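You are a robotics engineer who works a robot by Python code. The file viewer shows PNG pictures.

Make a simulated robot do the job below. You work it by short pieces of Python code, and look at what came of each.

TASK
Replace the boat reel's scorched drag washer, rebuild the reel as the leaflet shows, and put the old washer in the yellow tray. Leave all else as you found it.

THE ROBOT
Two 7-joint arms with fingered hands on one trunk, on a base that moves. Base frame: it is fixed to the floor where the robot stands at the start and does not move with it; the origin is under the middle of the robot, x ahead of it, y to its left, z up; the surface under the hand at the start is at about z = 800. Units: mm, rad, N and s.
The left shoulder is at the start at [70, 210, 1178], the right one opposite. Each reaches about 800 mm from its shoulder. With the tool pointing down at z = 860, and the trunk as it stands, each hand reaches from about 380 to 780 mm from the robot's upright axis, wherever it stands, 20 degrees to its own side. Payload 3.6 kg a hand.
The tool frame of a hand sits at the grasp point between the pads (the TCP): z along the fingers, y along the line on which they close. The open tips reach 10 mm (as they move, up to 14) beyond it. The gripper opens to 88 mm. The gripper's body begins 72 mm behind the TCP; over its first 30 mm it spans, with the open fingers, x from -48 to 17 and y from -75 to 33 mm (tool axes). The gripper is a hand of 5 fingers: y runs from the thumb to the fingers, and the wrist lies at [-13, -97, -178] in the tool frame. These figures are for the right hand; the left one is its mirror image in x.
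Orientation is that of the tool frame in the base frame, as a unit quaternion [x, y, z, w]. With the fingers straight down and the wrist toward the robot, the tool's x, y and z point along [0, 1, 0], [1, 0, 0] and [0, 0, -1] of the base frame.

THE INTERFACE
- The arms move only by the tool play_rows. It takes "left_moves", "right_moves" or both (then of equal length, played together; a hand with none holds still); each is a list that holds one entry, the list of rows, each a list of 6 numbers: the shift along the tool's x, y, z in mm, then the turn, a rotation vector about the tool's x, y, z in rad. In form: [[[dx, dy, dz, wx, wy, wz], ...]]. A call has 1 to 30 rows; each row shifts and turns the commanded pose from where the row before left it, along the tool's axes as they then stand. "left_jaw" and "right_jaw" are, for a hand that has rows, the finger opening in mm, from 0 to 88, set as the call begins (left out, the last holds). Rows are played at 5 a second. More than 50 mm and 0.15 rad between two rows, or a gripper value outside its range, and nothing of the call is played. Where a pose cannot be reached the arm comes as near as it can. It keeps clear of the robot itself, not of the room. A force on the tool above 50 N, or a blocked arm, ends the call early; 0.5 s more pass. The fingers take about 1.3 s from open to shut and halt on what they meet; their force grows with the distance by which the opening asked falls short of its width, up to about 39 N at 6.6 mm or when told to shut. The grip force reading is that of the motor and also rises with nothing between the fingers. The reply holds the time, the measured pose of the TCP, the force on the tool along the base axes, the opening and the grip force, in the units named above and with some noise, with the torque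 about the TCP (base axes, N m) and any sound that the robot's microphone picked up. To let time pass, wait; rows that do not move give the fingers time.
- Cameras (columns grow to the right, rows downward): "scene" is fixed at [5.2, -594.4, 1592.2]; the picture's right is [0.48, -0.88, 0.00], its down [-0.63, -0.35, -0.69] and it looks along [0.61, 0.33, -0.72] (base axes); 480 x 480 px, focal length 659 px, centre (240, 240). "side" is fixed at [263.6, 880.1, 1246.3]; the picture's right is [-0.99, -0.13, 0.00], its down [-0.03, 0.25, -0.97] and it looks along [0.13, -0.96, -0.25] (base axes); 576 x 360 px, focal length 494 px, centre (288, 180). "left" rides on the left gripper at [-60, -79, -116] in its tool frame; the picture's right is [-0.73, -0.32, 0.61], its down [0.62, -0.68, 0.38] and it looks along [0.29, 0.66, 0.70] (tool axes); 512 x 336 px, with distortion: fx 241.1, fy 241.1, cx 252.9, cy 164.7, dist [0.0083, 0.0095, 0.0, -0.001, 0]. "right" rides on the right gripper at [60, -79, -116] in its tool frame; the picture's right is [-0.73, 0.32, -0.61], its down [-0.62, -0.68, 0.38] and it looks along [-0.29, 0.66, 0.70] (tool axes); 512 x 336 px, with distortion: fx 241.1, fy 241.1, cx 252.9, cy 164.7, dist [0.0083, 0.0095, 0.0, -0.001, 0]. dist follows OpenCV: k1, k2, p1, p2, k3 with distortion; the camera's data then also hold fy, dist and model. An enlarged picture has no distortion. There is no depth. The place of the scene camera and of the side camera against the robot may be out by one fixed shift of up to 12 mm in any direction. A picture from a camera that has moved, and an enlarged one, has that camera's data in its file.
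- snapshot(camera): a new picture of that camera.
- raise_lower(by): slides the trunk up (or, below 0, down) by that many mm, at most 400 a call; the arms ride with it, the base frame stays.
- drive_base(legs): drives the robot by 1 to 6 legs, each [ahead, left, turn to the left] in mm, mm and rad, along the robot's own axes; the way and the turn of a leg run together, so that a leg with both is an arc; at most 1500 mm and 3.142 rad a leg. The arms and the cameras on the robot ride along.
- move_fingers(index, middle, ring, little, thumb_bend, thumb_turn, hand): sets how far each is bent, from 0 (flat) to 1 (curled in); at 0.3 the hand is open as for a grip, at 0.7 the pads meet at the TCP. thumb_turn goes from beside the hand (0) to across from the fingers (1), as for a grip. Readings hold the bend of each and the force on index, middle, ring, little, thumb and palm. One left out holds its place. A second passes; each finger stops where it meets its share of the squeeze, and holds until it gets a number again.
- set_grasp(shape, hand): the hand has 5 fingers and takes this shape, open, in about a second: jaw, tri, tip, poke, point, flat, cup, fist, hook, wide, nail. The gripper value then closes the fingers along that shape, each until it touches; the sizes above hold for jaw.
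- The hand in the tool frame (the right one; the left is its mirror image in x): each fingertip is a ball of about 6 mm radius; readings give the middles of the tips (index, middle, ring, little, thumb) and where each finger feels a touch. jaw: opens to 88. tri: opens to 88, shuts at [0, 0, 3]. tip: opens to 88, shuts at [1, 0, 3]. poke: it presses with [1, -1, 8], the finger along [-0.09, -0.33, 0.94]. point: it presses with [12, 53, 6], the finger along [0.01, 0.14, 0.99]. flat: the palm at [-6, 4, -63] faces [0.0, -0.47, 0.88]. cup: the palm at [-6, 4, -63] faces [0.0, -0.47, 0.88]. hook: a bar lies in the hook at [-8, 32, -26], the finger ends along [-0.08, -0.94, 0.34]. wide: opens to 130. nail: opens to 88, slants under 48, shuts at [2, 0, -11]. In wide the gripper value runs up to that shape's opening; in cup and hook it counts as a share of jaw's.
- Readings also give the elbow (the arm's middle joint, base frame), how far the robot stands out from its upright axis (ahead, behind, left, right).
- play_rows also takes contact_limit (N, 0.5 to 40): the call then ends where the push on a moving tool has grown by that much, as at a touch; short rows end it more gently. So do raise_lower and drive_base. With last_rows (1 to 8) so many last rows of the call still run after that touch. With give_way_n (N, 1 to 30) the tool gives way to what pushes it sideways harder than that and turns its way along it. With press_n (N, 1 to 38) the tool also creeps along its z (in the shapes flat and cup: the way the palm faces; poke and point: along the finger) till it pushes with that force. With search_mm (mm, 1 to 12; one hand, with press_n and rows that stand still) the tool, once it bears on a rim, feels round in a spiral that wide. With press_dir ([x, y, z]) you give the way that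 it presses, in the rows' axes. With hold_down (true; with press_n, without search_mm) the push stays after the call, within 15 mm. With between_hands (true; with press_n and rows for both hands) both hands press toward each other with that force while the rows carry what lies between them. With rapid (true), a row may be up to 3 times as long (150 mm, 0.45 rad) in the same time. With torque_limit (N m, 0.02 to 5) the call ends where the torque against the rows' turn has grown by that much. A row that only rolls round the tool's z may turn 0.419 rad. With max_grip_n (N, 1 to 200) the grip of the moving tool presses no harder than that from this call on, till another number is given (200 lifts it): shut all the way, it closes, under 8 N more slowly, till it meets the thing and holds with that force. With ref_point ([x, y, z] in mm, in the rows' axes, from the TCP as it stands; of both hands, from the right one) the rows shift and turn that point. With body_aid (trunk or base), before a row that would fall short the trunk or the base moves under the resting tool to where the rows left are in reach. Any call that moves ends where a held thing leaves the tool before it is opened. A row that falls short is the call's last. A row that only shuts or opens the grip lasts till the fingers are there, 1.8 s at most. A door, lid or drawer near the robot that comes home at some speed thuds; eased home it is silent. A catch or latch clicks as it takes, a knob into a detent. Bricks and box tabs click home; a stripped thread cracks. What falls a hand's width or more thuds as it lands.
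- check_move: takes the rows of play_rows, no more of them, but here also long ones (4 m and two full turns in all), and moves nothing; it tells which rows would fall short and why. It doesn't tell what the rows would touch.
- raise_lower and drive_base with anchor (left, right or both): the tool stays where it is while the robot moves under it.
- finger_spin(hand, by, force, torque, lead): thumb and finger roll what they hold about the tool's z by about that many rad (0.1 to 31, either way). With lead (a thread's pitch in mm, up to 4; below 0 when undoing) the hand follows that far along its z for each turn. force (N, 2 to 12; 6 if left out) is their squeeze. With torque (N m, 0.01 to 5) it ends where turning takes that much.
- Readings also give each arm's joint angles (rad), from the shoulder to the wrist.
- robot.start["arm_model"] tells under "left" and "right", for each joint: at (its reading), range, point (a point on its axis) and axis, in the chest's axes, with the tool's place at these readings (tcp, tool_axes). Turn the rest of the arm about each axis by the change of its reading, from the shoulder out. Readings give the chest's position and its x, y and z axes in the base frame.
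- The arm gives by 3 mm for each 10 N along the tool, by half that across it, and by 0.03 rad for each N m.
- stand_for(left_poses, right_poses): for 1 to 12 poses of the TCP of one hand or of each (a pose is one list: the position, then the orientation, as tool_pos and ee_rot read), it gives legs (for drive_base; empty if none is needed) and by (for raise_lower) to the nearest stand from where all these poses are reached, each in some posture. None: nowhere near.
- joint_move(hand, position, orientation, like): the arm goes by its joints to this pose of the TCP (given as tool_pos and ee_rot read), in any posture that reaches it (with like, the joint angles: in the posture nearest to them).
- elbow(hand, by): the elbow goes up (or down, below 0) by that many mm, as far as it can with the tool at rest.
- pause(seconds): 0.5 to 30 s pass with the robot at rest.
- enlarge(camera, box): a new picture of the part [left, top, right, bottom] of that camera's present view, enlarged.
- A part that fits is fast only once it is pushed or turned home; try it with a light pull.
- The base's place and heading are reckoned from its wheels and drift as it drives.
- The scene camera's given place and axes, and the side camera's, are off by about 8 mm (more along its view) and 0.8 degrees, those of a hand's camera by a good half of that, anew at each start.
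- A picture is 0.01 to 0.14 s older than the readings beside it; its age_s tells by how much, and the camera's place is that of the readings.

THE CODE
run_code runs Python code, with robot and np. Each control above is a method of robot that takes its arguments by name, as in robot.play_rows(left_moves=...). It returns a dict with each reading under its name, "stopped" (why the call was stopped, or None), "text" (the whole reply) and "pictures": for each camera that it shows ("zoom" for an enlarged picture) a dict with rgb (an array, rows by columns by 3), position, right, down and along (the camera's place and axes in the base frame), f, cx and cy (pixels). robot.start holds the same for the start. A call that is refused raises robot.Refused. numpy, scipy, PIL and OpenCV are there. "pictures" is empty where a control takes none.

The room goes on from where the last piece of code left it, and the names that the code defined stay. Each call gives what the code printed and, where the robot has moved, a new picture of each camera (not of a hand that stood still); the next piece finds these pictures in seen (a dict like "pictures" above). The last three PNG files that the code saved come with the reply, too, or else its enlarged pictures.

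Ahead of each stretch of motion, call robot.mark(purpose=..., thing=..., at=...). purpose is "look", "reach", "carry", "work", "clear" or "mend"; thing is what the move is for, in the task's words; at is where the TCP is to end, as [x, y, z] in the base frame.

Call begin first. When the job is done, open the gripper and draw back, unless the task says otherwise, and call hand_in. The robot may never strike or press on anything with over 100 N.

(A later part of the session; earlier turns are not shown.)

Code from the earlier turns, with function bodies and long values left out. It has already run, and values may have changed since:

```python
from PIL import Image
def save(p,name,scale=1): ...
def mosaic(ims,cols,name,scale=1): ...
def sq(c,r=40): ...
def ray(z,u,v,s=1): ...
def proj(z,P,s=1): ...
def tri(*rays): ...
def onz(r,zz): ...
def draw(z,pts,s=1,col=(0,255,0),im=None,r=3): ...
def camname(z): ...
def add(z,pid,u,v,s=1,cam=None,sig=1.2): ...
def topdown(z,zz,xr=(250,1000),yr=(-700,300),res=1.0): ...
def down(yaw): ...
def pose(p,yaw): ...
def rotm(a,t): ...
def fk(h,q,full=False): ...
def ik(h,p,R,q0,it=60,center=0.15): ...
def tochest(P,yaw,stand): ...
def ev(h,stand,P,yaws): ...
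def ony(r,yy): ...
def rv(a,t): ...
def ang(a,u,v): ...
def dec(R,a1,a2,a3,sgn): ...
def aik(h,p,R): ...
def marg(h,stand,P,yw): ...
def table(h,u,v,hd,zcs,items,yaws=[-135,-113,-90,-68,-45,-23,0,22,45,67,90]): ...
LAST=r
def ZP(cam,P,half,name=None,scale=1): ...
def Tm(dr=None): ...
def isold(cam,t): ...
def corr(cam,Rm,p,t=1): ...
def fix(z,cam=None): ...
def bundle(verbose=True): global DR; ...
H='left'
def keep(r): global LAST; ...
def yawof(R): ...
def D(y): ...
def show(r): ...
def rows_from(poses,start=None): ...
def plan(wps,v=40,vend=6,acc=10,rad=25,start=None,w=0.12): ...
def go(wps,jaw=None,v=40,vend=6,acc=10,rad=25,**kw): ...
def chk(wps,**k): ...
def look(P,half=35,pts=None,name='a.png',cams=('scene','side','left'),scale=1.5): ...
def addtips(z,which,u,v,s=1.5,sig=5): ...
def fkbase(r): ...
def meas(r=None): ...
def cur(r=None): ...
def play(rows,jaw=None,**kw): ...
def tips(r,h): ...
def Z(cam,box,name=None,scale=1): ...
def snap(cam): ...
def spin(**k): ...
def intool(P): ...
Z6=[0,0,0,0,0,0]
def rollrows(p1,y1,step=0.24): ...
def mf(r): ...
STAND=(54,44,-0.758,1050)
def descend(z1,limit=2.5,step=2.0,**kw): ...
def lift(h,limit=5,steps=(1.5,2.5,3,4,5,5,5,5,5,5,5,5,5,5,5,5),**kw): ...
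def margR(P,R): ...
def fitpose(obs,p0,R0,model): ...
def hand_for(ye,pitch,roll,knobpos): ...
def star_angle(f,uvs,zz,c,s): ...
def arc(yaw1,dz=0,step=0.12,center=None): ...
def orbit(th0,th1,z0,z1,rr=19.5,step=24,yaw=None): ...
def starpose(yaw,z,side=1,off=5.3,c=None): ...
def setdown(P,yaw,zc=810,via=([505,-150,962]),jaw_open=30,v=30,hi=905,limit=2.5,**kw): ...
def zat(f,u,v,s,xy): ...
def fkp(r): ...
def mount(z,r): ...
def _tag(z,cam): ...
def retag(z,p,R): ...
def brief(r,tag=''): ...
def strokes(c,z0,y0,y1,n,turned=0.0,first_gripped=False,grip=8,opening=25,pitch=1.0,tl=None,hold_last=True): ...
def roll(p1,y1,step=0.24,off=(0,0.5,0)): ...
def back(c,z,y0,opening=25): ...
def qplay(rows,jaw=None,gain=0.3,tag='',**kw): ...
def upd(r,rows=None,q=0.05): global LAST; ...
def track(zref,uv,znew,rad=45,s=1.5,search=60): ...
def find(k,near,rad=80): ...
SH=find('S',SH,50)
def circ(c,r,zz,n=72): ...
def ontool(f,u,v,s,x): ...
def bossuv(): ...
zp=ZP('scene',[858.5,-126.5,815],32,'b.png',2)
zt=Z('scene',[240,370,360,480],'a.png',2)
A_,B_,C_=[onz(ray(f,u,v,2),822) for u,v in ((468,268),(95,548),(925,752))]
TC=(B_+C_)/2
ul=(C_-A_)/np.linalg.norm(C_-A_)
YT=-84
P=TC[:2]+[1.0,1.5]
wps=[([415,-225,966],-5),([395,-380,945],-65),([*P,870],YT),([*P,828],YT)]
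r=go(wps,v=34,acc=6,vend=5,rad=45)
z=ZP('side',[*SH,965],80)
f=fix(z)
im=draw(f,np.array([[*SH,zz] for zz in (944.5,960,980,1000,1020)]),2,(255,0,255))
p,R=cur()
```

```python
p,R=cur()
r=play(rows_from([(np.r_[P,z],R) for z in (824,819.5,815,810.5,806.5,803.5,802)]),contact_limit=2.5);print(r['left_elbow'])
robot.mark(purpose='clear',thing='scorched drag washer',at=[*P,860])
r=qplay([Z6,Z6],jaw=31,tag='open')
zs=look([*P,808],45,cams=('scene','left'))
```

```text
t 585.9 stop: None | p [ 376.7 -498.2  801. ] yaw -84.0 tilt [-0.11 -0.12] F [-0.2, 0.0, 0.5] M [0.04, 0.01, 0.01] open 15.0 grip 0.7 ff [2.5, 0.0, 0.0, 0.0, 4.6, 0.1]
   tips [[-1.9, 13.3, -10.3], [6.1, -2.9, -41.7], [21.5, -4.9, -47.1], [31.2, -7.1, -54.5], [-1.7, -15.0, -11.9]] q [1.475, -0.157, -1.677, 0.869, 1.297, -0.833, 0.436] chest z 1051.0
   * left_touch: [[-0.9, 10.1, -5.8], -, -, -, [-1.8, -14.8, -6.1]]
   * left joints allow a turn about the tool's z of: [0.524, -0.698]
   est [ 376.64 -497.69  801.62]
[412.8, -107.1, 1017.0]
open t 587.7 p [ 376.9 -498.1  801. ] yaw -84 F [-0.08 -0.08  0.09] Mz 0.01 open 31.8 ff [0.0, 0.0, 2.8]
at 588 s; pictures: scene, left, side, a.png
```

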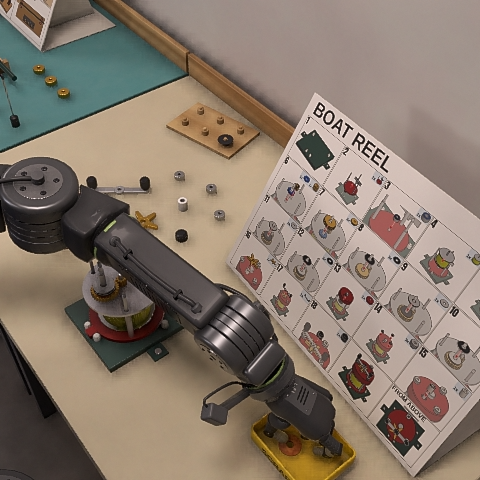

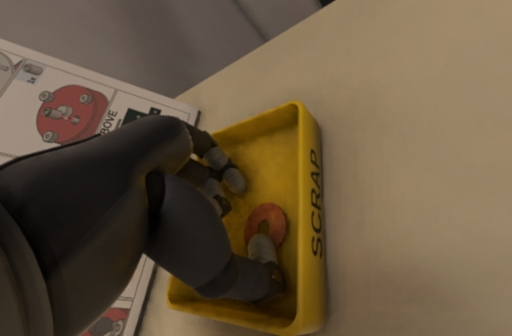

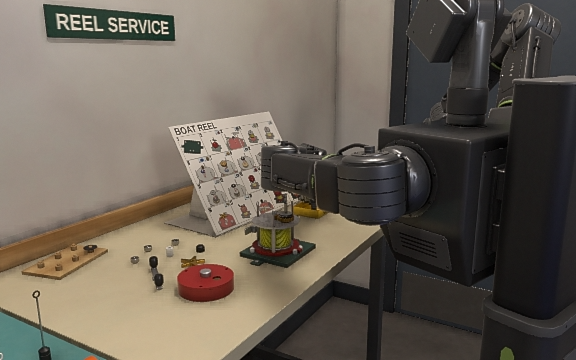

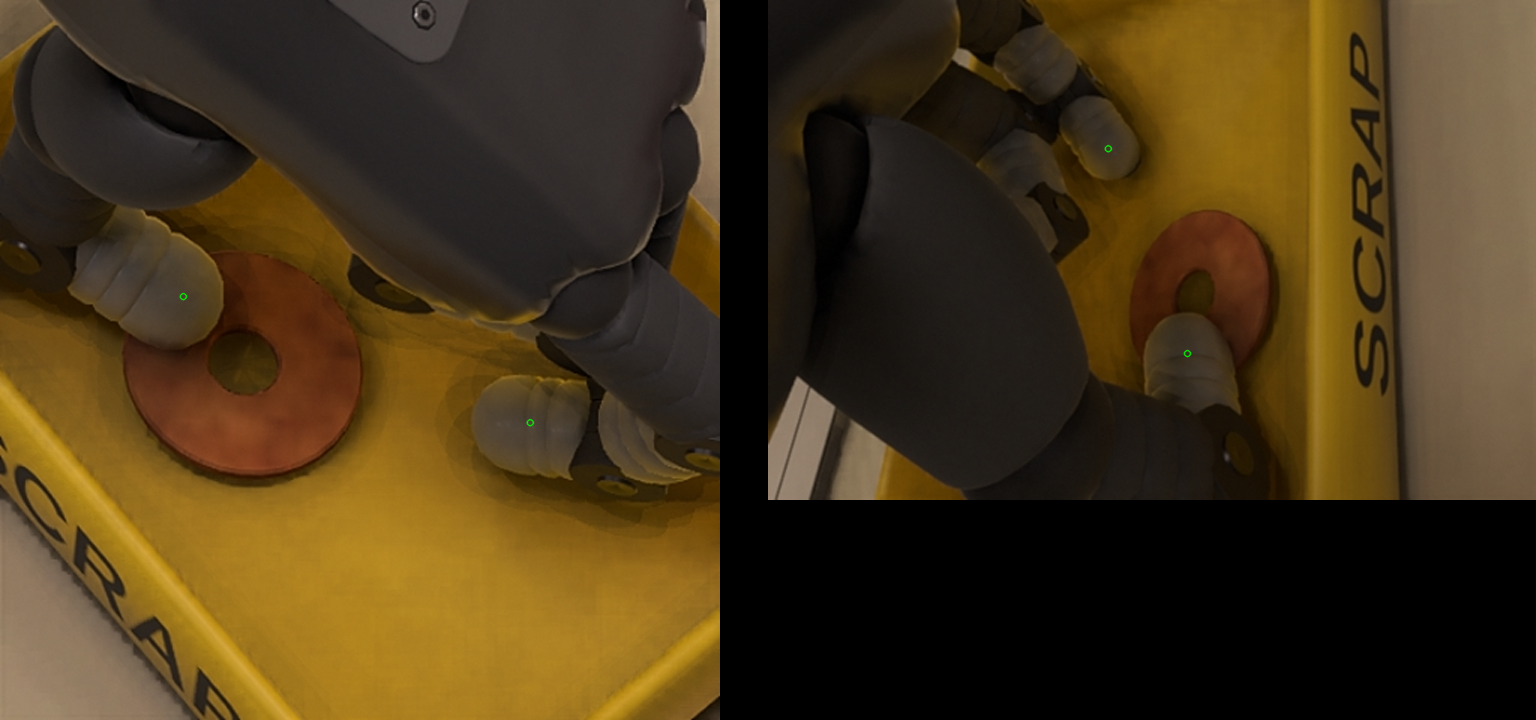

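```python
print(LAST['left_bend'],LAST['left_fingertips'],LAST['left_touch'])
robot.mark(purpose='mend',thing='scorched drag washer',at=[*P,815])
p,R=cur()
r=qplay(rows_from([(np.r_[p[:2]+R.apply([0,k,0])[:2],z],R) for k,z in ((1,805),(2.5,810),(4,815))]),max_grip_n=10,tag='up')
r=robot.move_fingers(thumb_bend=0.56,hand=H);upd(r,[]);show(r)
zs=look([*P,810],45,cams=('scene','left'))
```

```text
[0.66, 0.93, 0.95, 0.96, 0.43, 1.0] [[-1.3, 21.7, -10.6], [6.5, -3.1, -40.5], [20.8, -6.1, -47.0], [30.1, -7.3, -51.8], [-1.9, -23.2, -11.3]] [None, None, None, None, [-2.0, -23.3, -5.3]]
up t 588.7 p [ 376.3 -500.6  813.1] yaw -84 F [-0.1 -0.4 -0.9] Mz -0.01 open 30.7 ff [0.1, 0.0, 2.9]  
t 589.7 stop: None | p [ 376.6 -500.7  813.3] yaw -84.0 tilt [-0.22 -0.13] F [0.0, 1.1, 0.0] M [-0.02, -0.02, -0.02] open 14.7 grip 2.7 ff [1.4, 0.0, 0.0, 0.0, 3.3, 0.1]
   tips [[-1.0, 22.0, -9.8], [6.5, -3.1, -40.5], [20.8, -6.1, -47.0], [30.1, -7.3, -51.8], [-2.9, -7.1, -11.2]] q [1.492, -0.169, -1.656, 0.846, 1.312, -0.853, 0.415] chest z 1051.0
   * left_mean force: [0.15, -0.27, 0.05]
   * left_touch: [[-2.1, 18.0, -8.1], -, -, -, [-3.1, -3.9, -5.8]]
   * right_mean force: [0.17, 0.12, -0.04]
at 590 s; pictures: scene, left, side, a.png
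```

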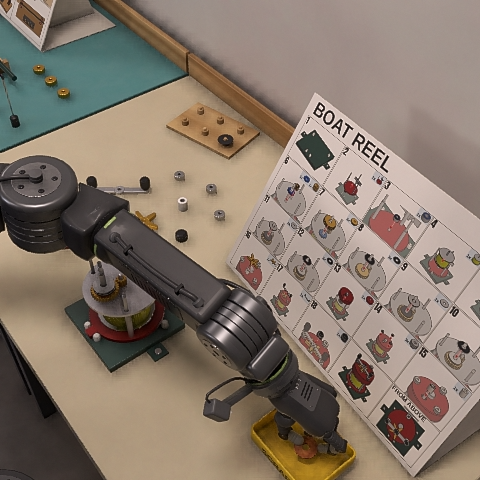

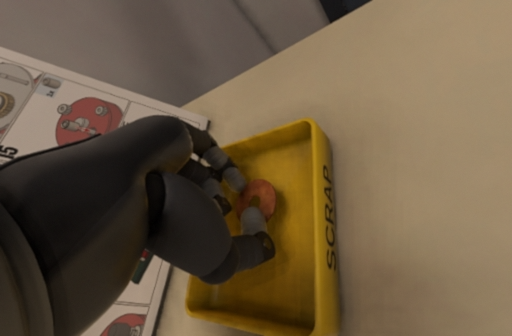

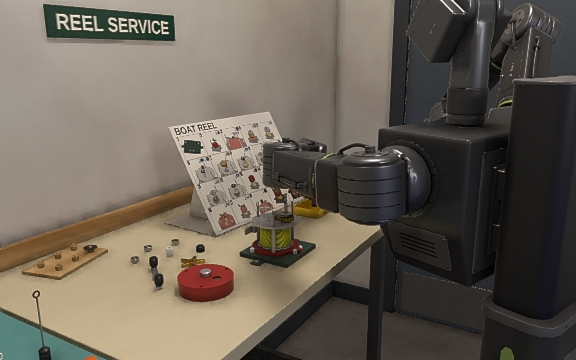

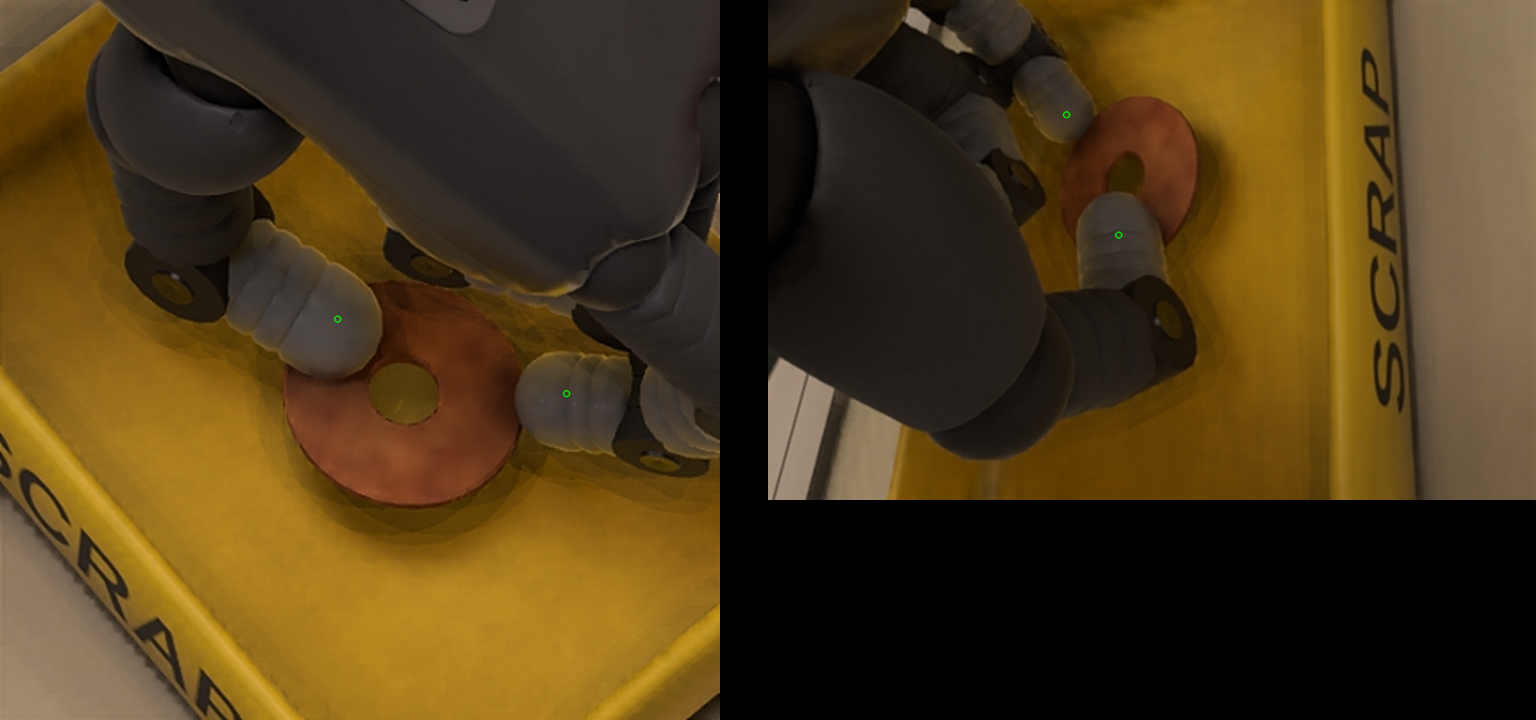

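```python
p,R=cur()
r=qplay(rows_from([(np.r_[(p[:2]+TC[:2])/2,812.8],R),(np.r_[TC[:2],812.3],R)])+[Z6]*3,jaw=78,tag='open');print(LAST['left_fingertips'],LAST['left_touch'],LAST['text'].split('\n')[-1])
zs=look([*TC[:2],810],60,cams=('scene','left'))
```

```text
open t 591.3 p [ 375.5 -498.6  812.3] yaw -84 F [-0.06 -0.52  0.35] Mz -0.02 open 75.9 ff [0.0, 0.0, 0.2]  
Traceback (most recent call last):
  File "code126", line 2, in <module>
    r=qplay(rows_from([(np.r_[(p[:2]+TC[:2])/2,812.8],R),(np.r_[TC[:2],812.3],R)])+[Z6]*3,jaw=78,tag='open');print(LAST['left_fingertips'],LAST['left_touch'],LAST['text'].split('\n')[-1])
                                                                                                                                           ~~~~^^^^^^^^^^^^^^
KeyError: 'left_touch'
at 591 s; pictures: scene, left, side
```

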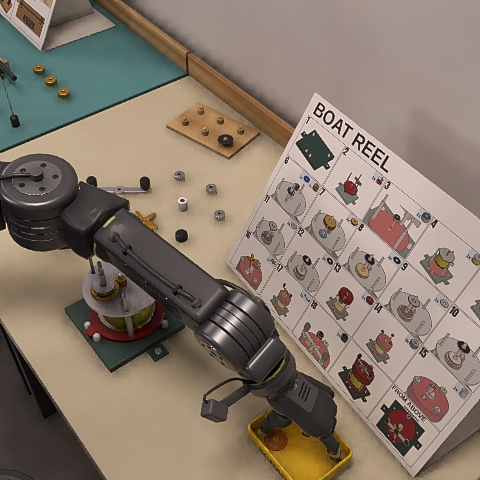

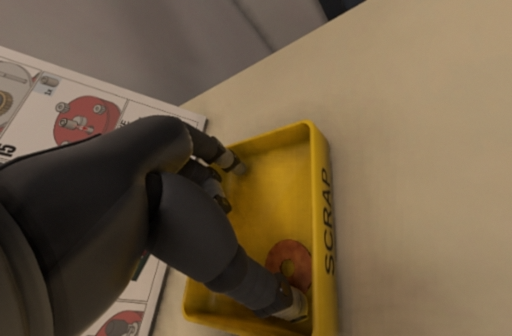

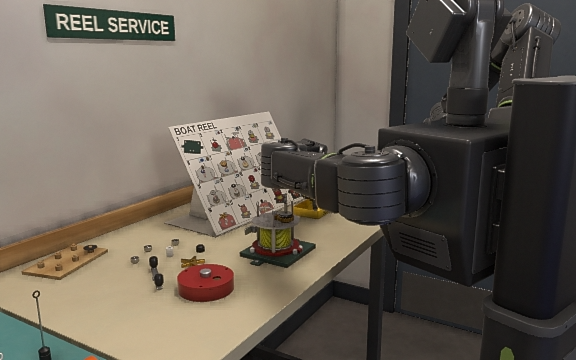

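```python
print(LAST['text'])
zt2=Z('scene',[240,370,360,480]);mosaic([zt,zt2],2,'a.png',1.7)
z2=ZP('left',[372,-470,805],45,'b.png',2)
```

```text
time_s: 591.3
left_tool_pos: [375.5, -498.6, 812.3]
left_ee_rot: [0.999, 0.052, -0.002, 0.001]
left_contact_force: [-1.2, 0.1, 0.3]
left_mean force: [-0.06, -0.52, 0.35]
left_moment: [-0.03, 0.02, -0.02]
left_opening: 75.9
left_grip_force: 0.0
left_shape: nail
left_bend: [0.35, 0.93, 0.95, 0.96, 0.35, 0.98]
left_finger forces: [0.0, 0.0, 0.1, 0.0, 0.2, 0.0]
left_fingertips: [[-0.2, 44.8, 3.3], [6.5, -3.1, -40.5], [20.8, -6.1, -47.0], [30.1, -7.3, -51.8], [0.4, -49.9, 0.8]]
left_joint angles: [1.492, -0.159, -1.66, 0.874, 1.302, -0.855, 0.436]
left_elbow: [411.0, -107.3, 1022.8]
right_tool_pos: [111.4, -534.5, 898.8]
right_ee_rot: [0.919, 0.395, 0.0, -0.001]
right_contact_force: [0.5, 0.2, -0.1]
right_mean force: [0.09, 0.16, 0.24]
right_moment: [-0.02, 0.02, 0.0]
right_opening: 87.4
right_grip_force: 0.1
right_shape: jaw
right_bend: [0.3, 0.3, 0.3, 0.3, 0.3, 0.97]
right_finger forces: [0.0, 0.0, 0.0, 0.1, 0.0, 0.0]
right_fingertips: [[4.9, 48.9, 1.8], [-9.4, 49.5, 2.8], [-23.8, 50.1, 0.0], [-35.9, 48.2, -15.6], [-0.5, -50.4, 1.2]]
right_joint angles: [-0.176, 2.555, -0.401, 2.176, 1.52, -0.059, 0.927]
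right_elbow: [-113.9, -330.1, 1289.5]
left joints allow a turn about the tool's z of: [0.524, -0.698]
trunk travel left (down, up): [-586.0, 354.0]
robot x, y, heading: [53.8, 44.2, -0.758]
stands out: [656.0, 267.0, 270.0, 466.0]
chest position: [56.0, 42.8, 1051.0]
chest axes: [[0.7261, -0.6876, -0.0029], [0.6876, 0.7261, 0.0017], [0.001, -0.0032, 1.0]]
at 592 s; pictures: a.png, b.png
```

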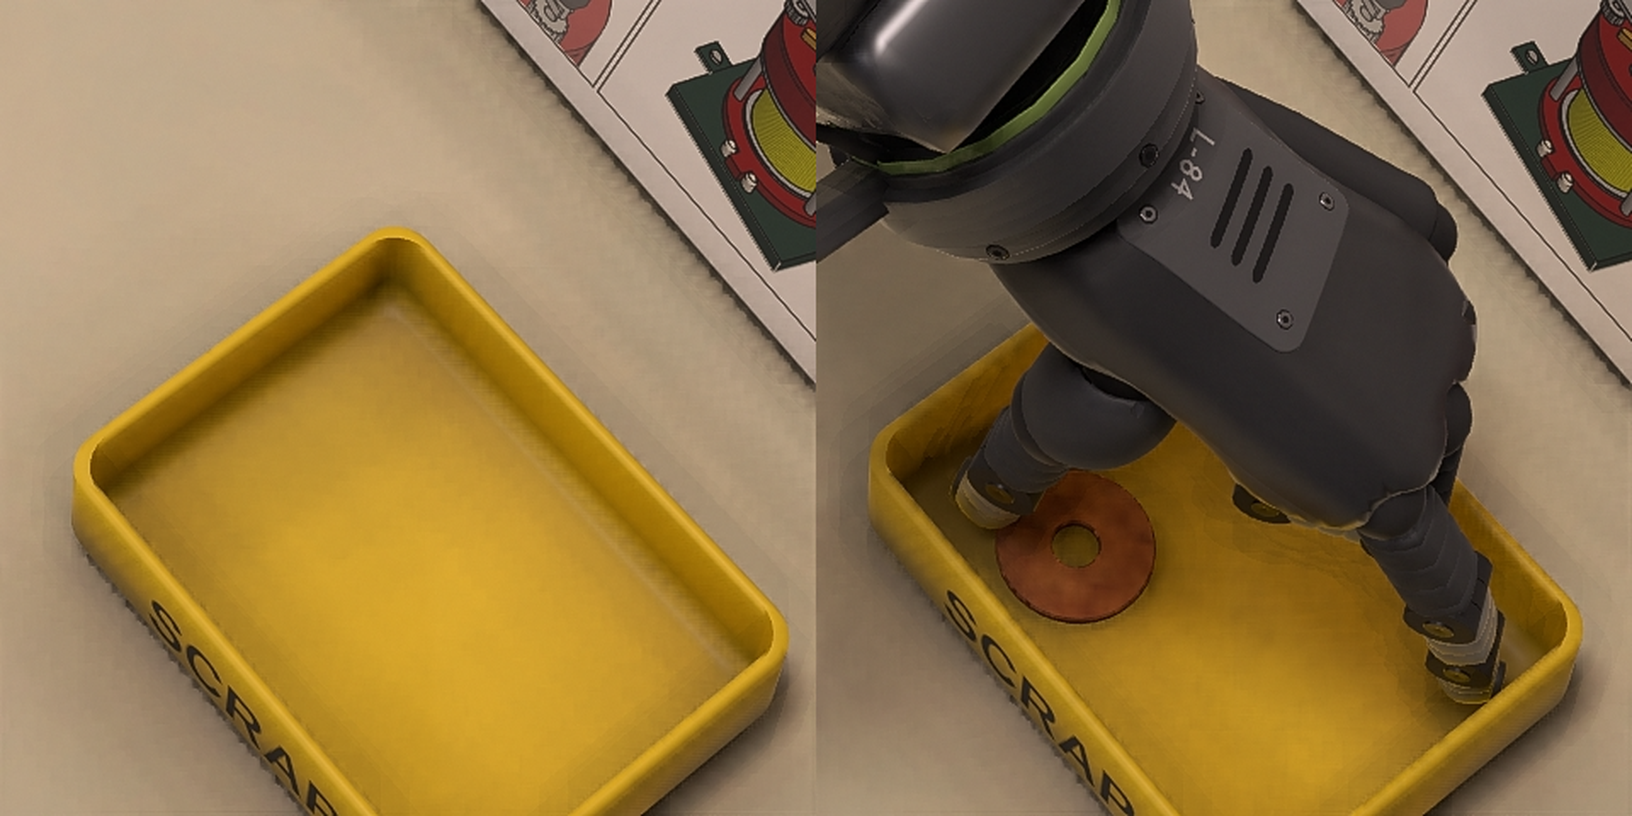

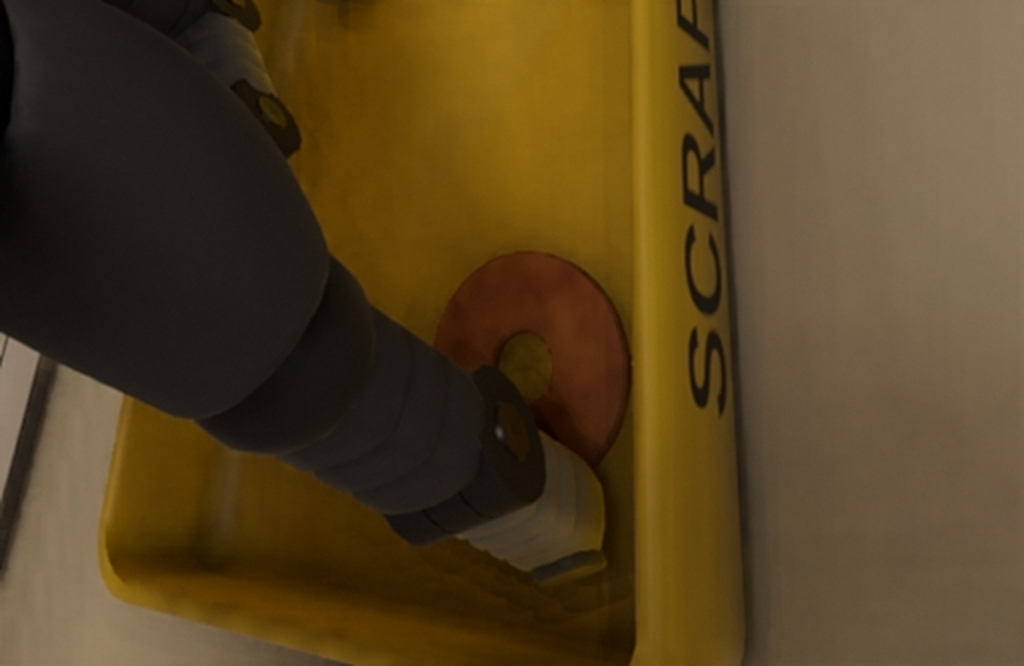

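```python
zs1=ZP('side',[858.5,-126.5,817],14)
NW=np.array([858.5,-126.5])
p,R=cur();YP=-42
wps=[([p[0]+0.3,p[1]-1.5,850],R),([400,-420,940],-80),([450,-290,985],-65),([560,-195,985],-55),([780,-140,900],YP),([*NW,860],YP)]
chk(wps+[([*NW,820],YP)],v=42,acc=9,vend=5,rad=45)
save(zs1,'a.png',2)
```

```text
25 every row is in reach
left fingertips at the last pose, as now bent (base frame): [[893.0, -159.0, 822.0], [862.0, -121.0, 865.0], [869.0, -109.0, 872.0], [875.0, -102.0, 877.0], [825.0, -97.0, 823.0]]
at 592 s; pictures: scene, side, a.png
```

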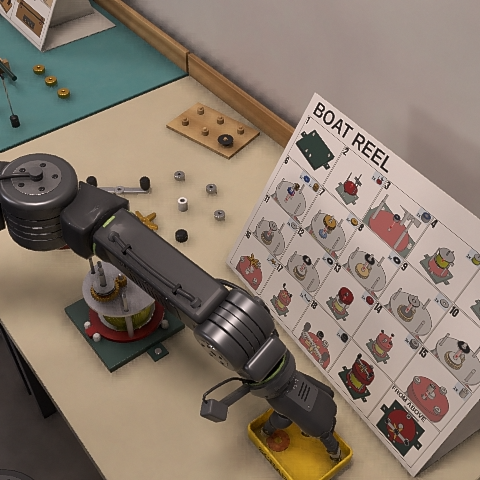

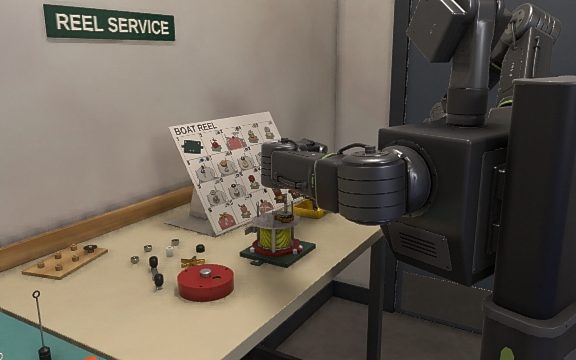

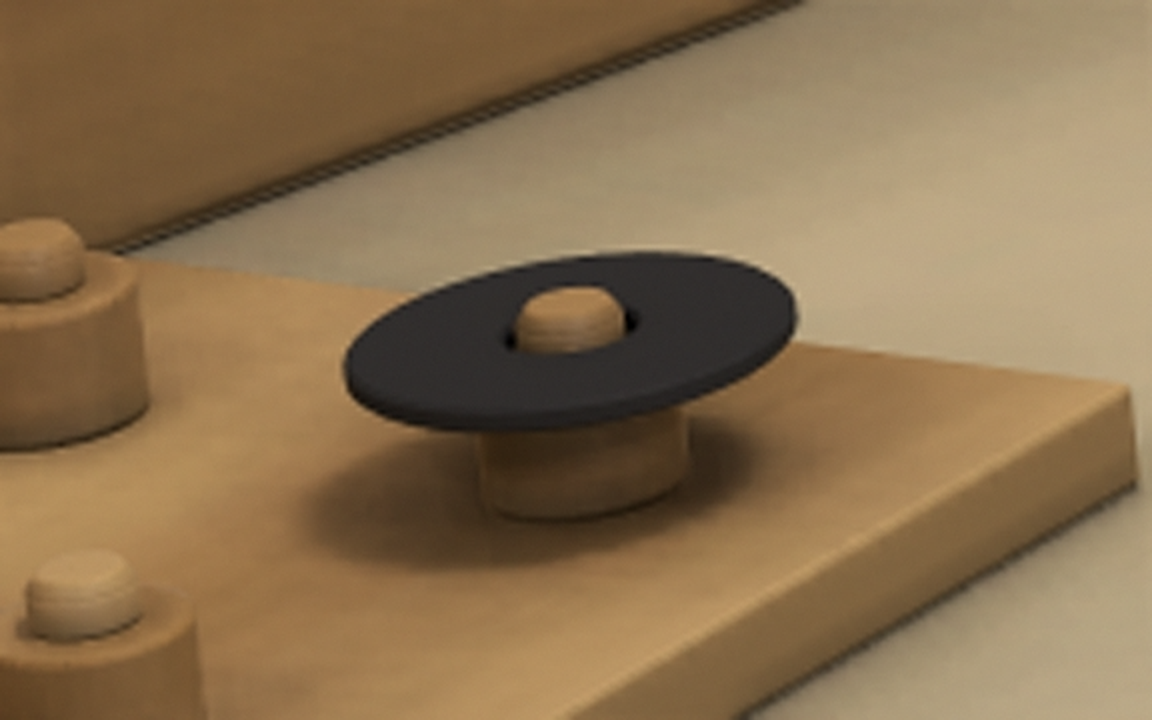

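```python
NWc,e=tri(ray(fix(zs1),572,332,2),ray(fix(zp),481,432,2));print(NWc,e)
NW=NWc[:2]
GN=(np.r_[NW,0]-D(YP).apply([0,0.5,0]))[:2]
p,R=cur()
robot.mark(purpose='clear',thing='scorched drag washer',at=[p[0],p[1],865])
wps=[([p[0]+0.3,p[1]-1.5,872],R),([400,-420,945],-80),([450,-290,985],-65),([560,-195,985],-55),([780,-140,905],YP),([*GN,856],YP)]
robot.mark(purpose='reach',thing='new drag washer',at=[*GN,820])
r=go(wps,v=42,acc=9,vend=5,rad=45)
r=robot.set_grasp(shape='tri',hand=H);upd(r,[])
r=go([([*GN,828],YP)],jaw=40,v=6,vend=3,acc=3)
zs=look([*NW,820],28,pts=np.r_[circ(NW,15,NWc[2],12),[NWc]])
```

```text
[ 858.3  -126.6   819.63] [0.08, 0.08]
t 597.5 stop: None | p [ 859.  -128.   859.8] yaw -42.5 tilt [0.22 0.35] F [-0.3, -0.1, 0.1] M [0.02, 0.03, -0.01] open 76.3 grip 0.1 ff [0.0, 0.1, 0.1, 0.0, 0.0, 0.1]
   tips [[-0.2, 44.8, 3.3], [6.5, -3.1, -40.5], [20.8, -6.1, -47.0], [30.1, -7.3, -51.8], [-0.2, -45.6, 3.0]] q [1.574, 0.745, -1.628, 0.717, 1.616, -0.888, -0.017] chest z 1049.3
   * left joints allow a turn about the tool's z of: [0.175, -1.047]
   est [ 858.45 -127.11  857.85]
t 600.2 stop: None | p [ 858.4 -127.   830.8] yaw -42.1 tilt [-0.06 -0.15] F [0.0, 0.5, -0.2] M [0.0, -0.04, 0.01] open 39.5 grip 0.1 ff [0.1, 0.1, 0.1, 0.0, 0.1, 0.1]
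   tips [[-6.9, 27.6, 4.2], [8.2, 26.1, 2.6], [21.5, -6.4, -46.3], [30.1, -7.3, -51.8], [-0.1, -26.4, 4.2]] q [1.539, 0.749, -1.684, 0.716, 1.67, -0.817, -0.017] chest z 1049.2
   * left joints allow a turn about the tool's z of: [0.175, -1.047]
   est [ 858.08 -126.5   828.9 ]
at 600 s; pictures: scene, left, side, a.png
```

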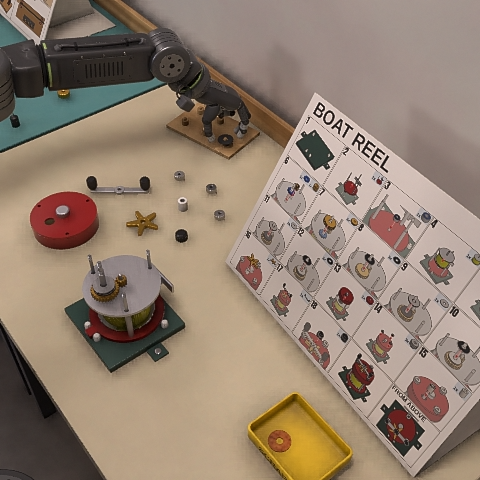

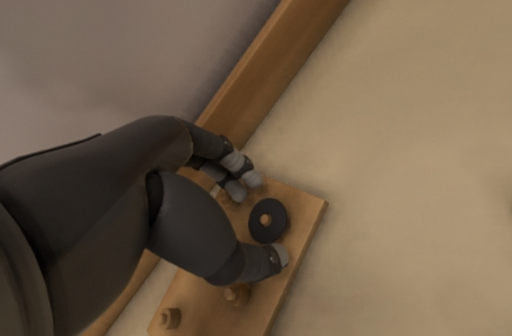

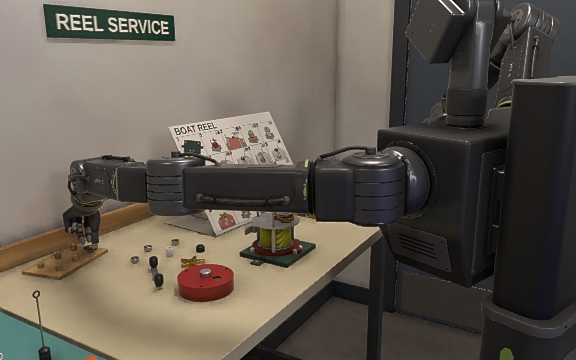

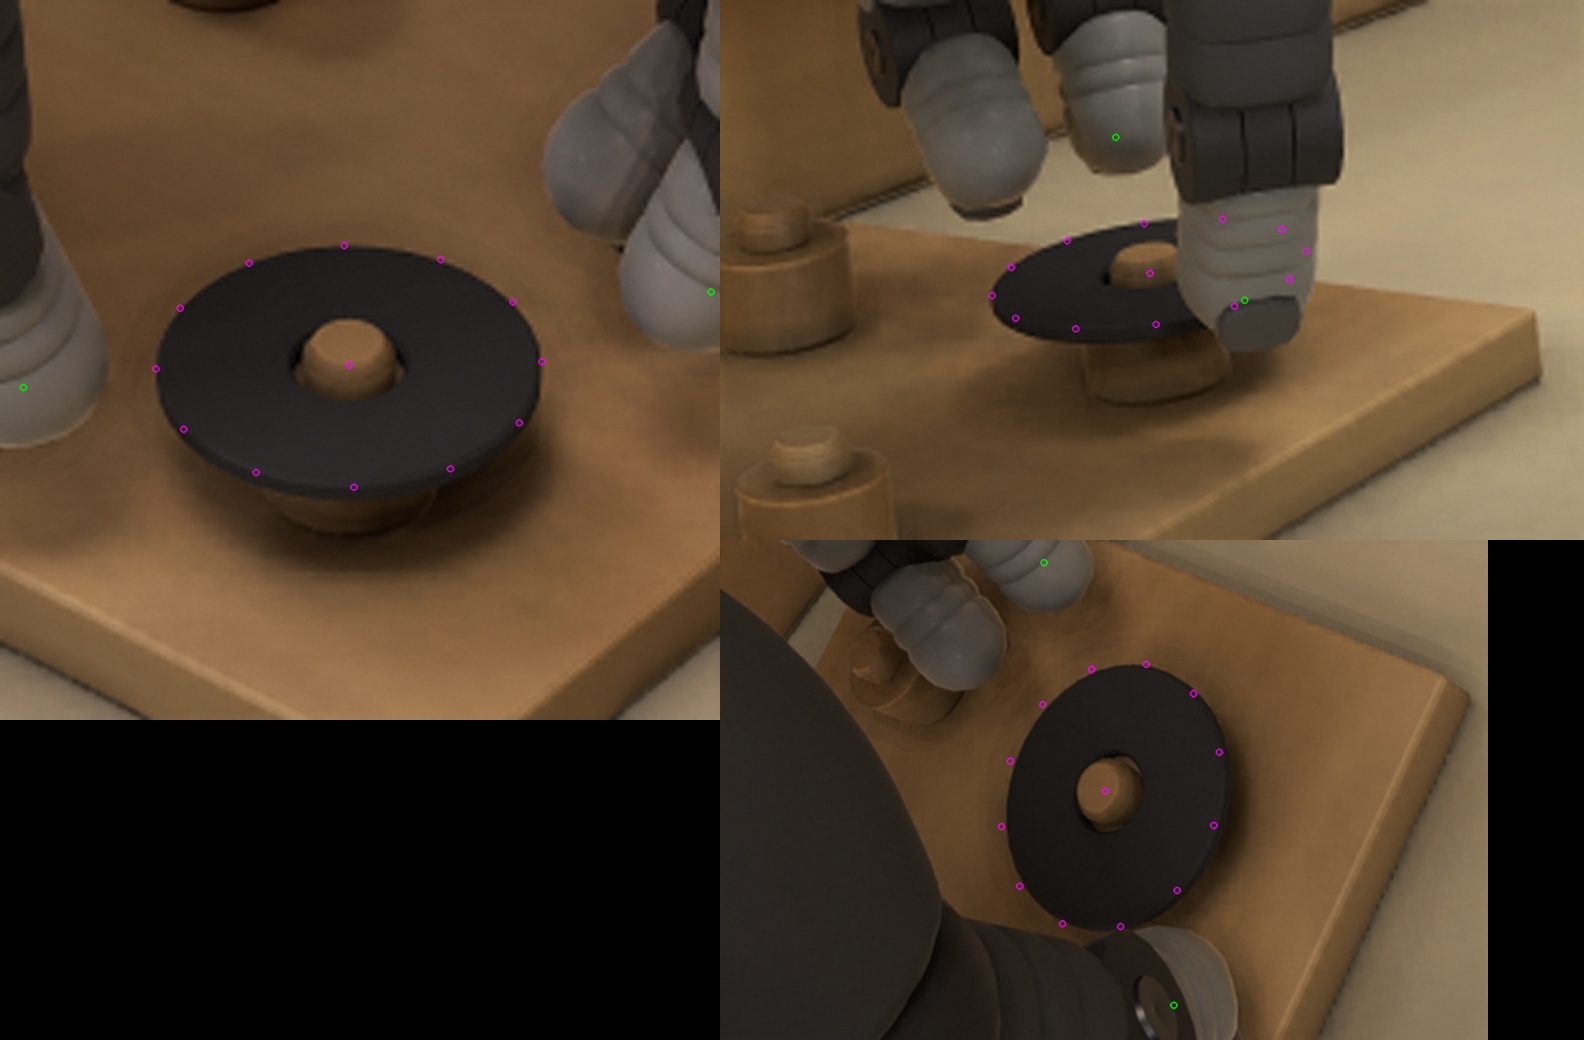

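```python
for nm,a,b in (('mid',(612,167),(986,152)),('idx',(690,279),(1118,116)),('thumb',(25,366),(1246,272))):
    Q,e=tri(ray(fix(zs[0]),*a,1.5),ray(fix(zs[1]),b[0]-720,b[1],1.5));print(nm,Q,e,intool(Q))
print(intool(NWc),intool(onz(ray(fix(zs[2]),1110-720,792-540,1.5),819.6)))
```

```text
mid [ 881.07 -137.66  827.53] [0.1, 0.1] [ 7.11 24.54  1.37]
idx [ 872.53 -149.14  827.16] [0.48, 0.48] [-7.13 25.88  1.76]
thumb [ 838.04 -109.38  827.41] [0.19, 0.19] [ -0.7  -26.35   1.48]
[0.08 0.23 9.27] [-0.42 -0.29  9.3 ]
at 600 s; pictures: none, as the robot has not moved
```

```python
r=qplay([[0.1,0.1,2.5,0,0,0],[0.1,0.1,3.2,0,0,0],[0.1,0,2.1,0,0,0],[0,0,1.0,0,0,0]],jaw=33,tag='down')
zs=look([*NW,820],24)
Image.open('a.png').save('b.png')
r=qplay([Z6]*5,jaw=24.5,max_grip_n=3,tag='grip');print(LAST['left_fingertips'],LAST.get('left_touch'))
zs=look([*NW,820],24)
```

```text
down t 601.3 p [ 859.3 -126.4  821.8] yaw -42 F [ 0.1 -0.3  0.1] Mz 0.03 open 33.1 ff [0.0, 0.0, 0.0]  
grip t 603.1 p [ 859.3 -126.3  821.6] yaw -42 F [-0.18 -0.07  0.05] Mz -0.03 open 25.7 ff [1.2, 1.2, 2.4]  
[[-8.5, 19.1, 3.4], [7.6, 18.5, 3.2], [21.1, -4.8, -51.4], [30.1, -6.3, -56.1], [0.0, -18.5, 2.2]] [[-6.5, 14.3, 3.1], [5.8, 12.8, 3.2], None, None, [-0.4, -13.6, 2.3]]
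at 603 s; pictures: scene, left, side, b.png, a.png
```

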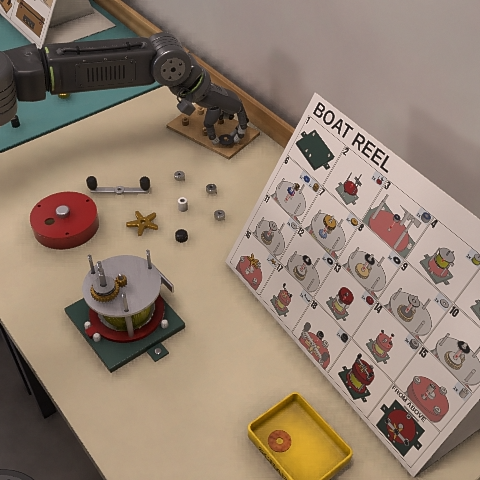

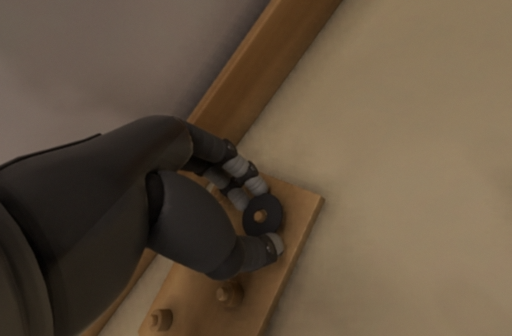

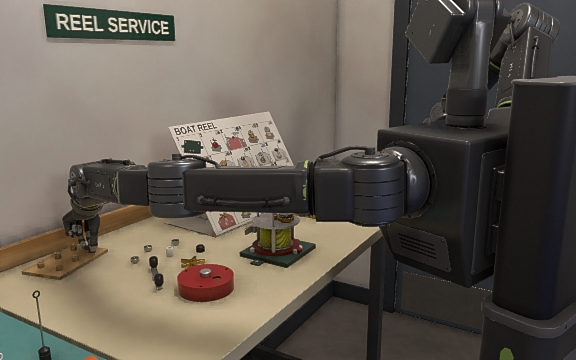

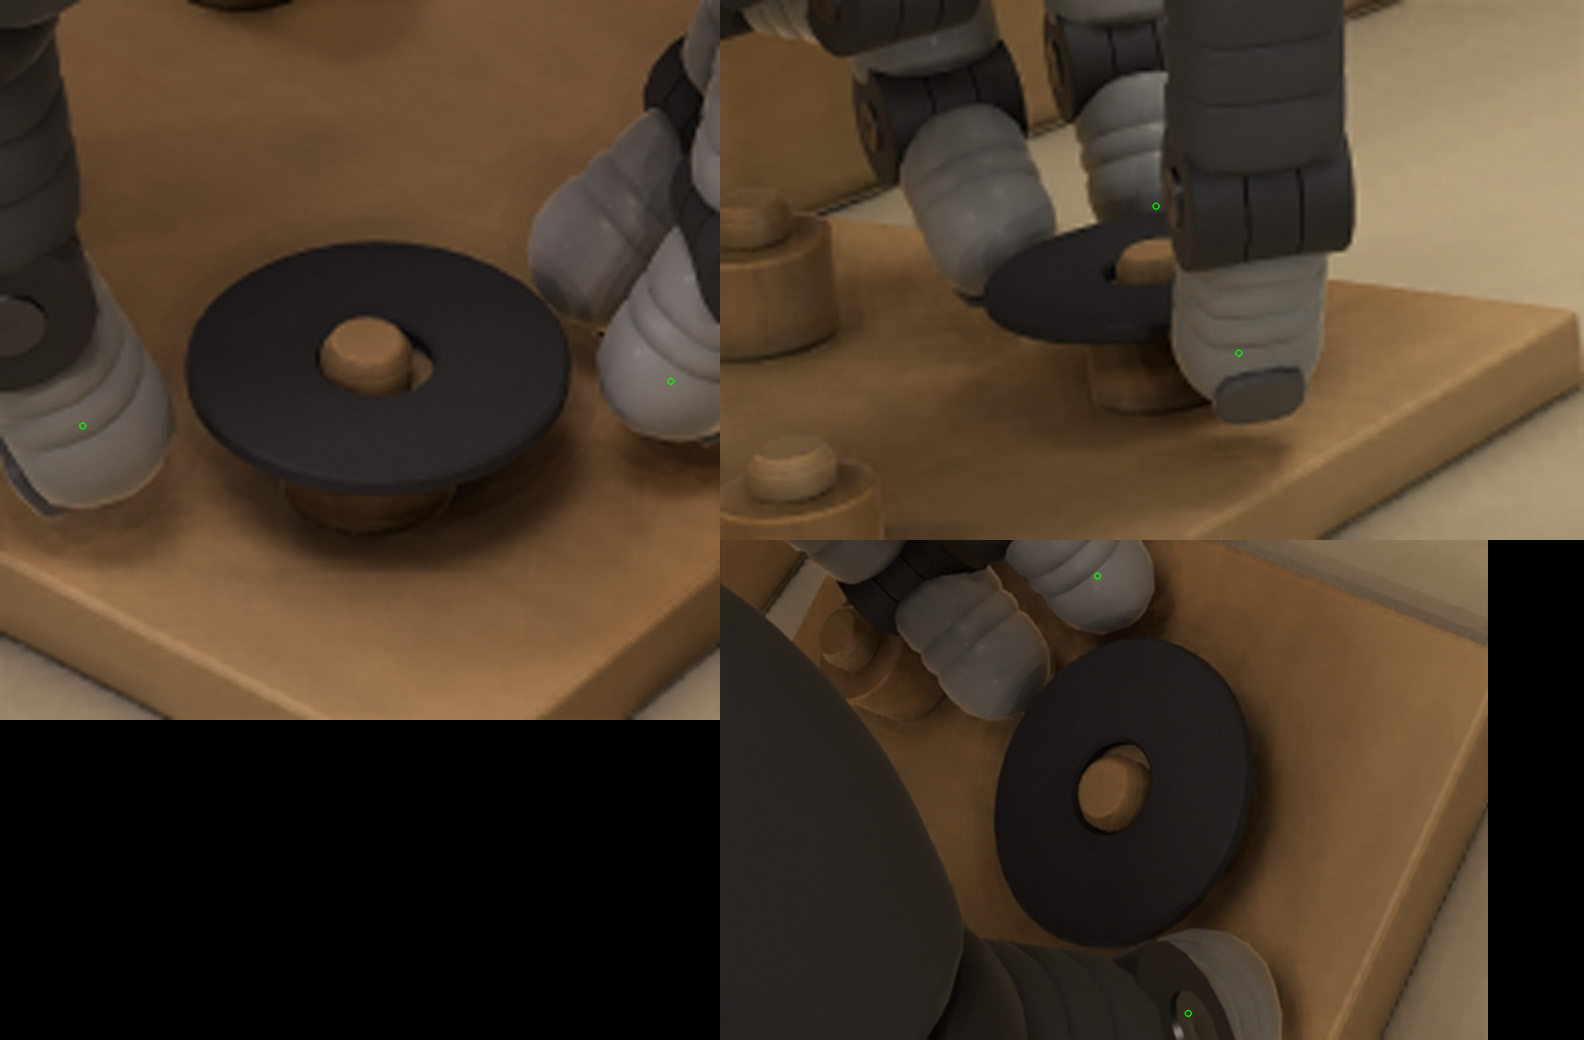

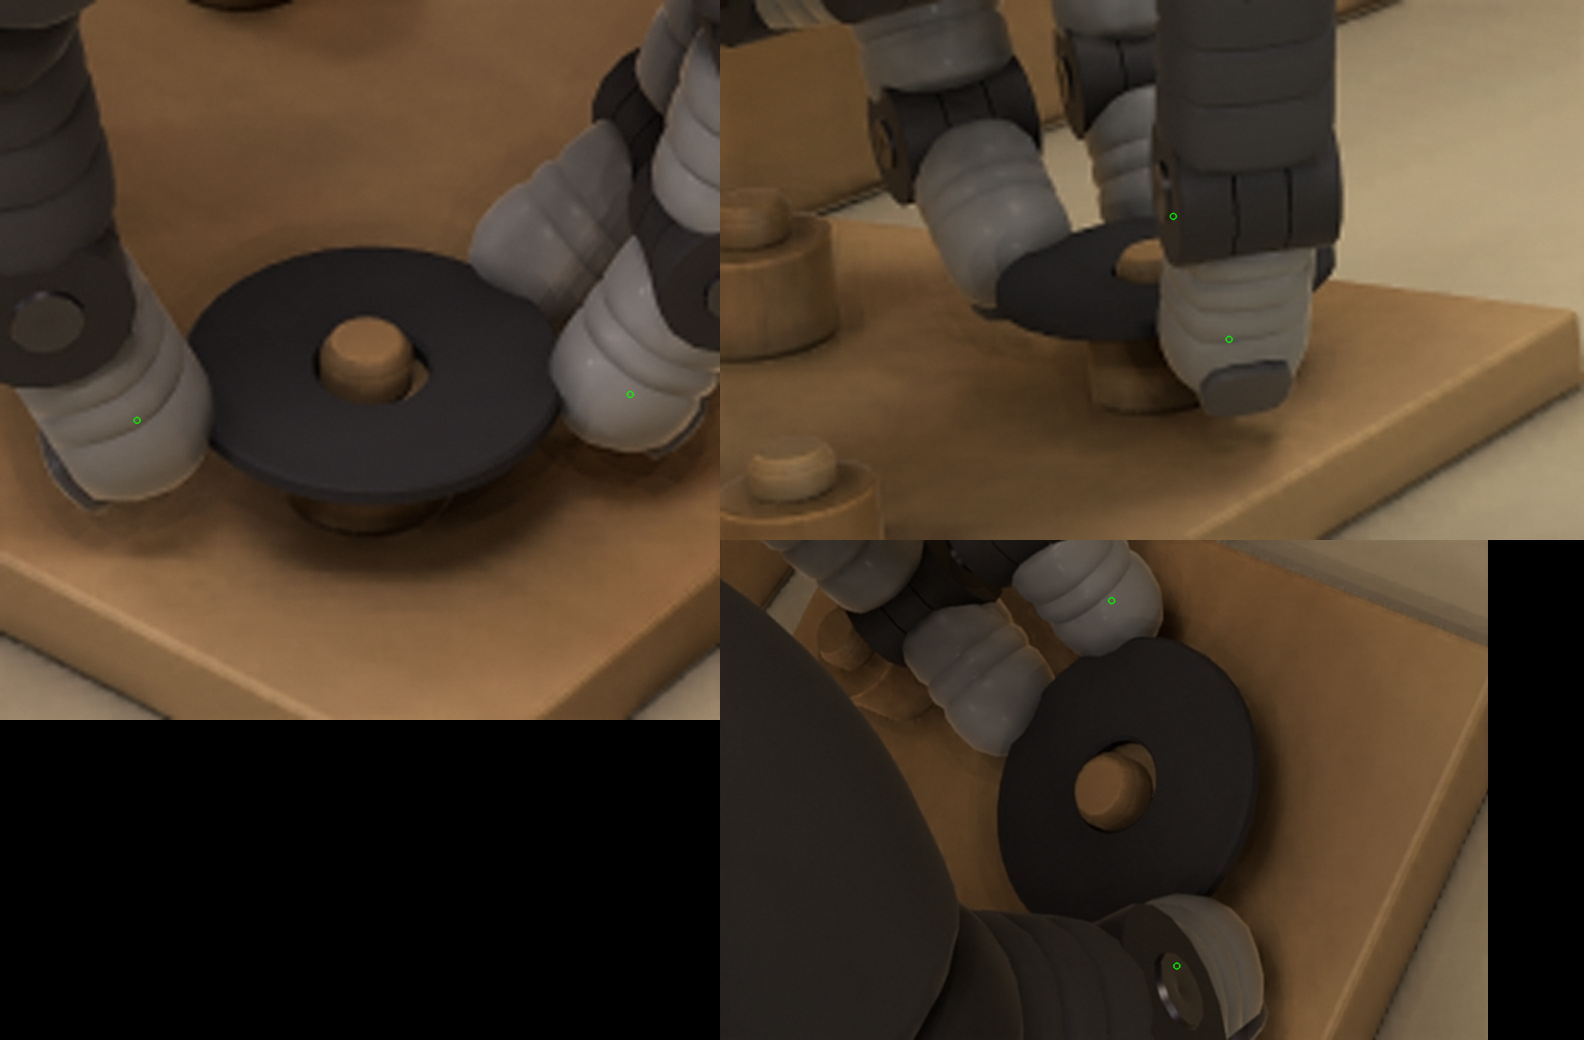

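```python
YW2=-68
robot.mark(purpose='carry',thing='new drag washer',at=[*SH,903])
p,R=cur()
r=play(rows_from([(p+[0,0,z],R) for z in (1.2,3,6,10)]))
if not r['stopped'] and r['left_finger forces'][4]>1:
    GS=(np.r_[SH,0]-D(YW2).apply([-0.5,0.7,0]))[:2]
    r=go([([p[0],p[1],870],YP),([720,-140,940],-50),([500,-172,982],YW2),([*GS,982],YW2),([*GS,958],YW2)],v=34,acc=6,vend=3,rad=30)
zs=look([*SH,950],28)
```

```text
t 604.3 stop: None | p [ 858.7 -126.6  830.5] yaw -42.1 tilt [-0.06 -0.15] F [-0.5, 1.0, 0.4] M [0.0, -0.02, -0.02] open 25.7 grip 3.0 ff [1.2, 1.3, 0.0, 0.1, 2.3, 0.0]
   tips [[-8.5, 19.1, 3.4], [7.6, 18.5, 3.2], [21.1, -4.8, -51.4], [30.1, -6.3, -56.1], [0.0, -18.5, 2.2]] q [1.534, 0.745, -1.674, 0.709, 1.667, -0.819, -0.023] chest z 1049.2
   * left_touch: [[-7.0, 13.8, 2.8], [5.3, 12.7, 3.3], -, -, [-0.4, -14.3, 1.8]]
   * left joints allow a turn about the tool's z of: [0.175, -1.047]
   est [ 858.83 -126.43  830.81]
t 609.7 stop: None | p [ 418.7 -181.6  956. ] yaw -67.9 tilt [0.11 0.02] F [0.3, -0.1, -0.2] M [-0.01, 0.0, -0.01] open 25.6 grip 3.0 ff [1.2, 1.0, 0.0, 0.0, 2.2, 0.0]
   tips [[-8.5, 19.1, 3.4], [7.6, 18.5, 3.2], [21.1, -4.8, -51.4], [30.1, -6.3, -56.1], [0.0, -18.5, 2.2]] q [2.026, 0.853, -1.728, 2.334, 1.328, -1.194, 1.152] chest z 1050.0
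   * left_touch: [[-6.4, 13.4, 3.4], [6.3, 12.8, 3.6], -, -, [-1.2, -14.0, 1.9]]
   * left joints allow a turn about the tool's z of: [2.094, -2.094]
   est [ 418.92 -180.41  957.02]
at 610 s; pictures: scene, left, side, a.png
```

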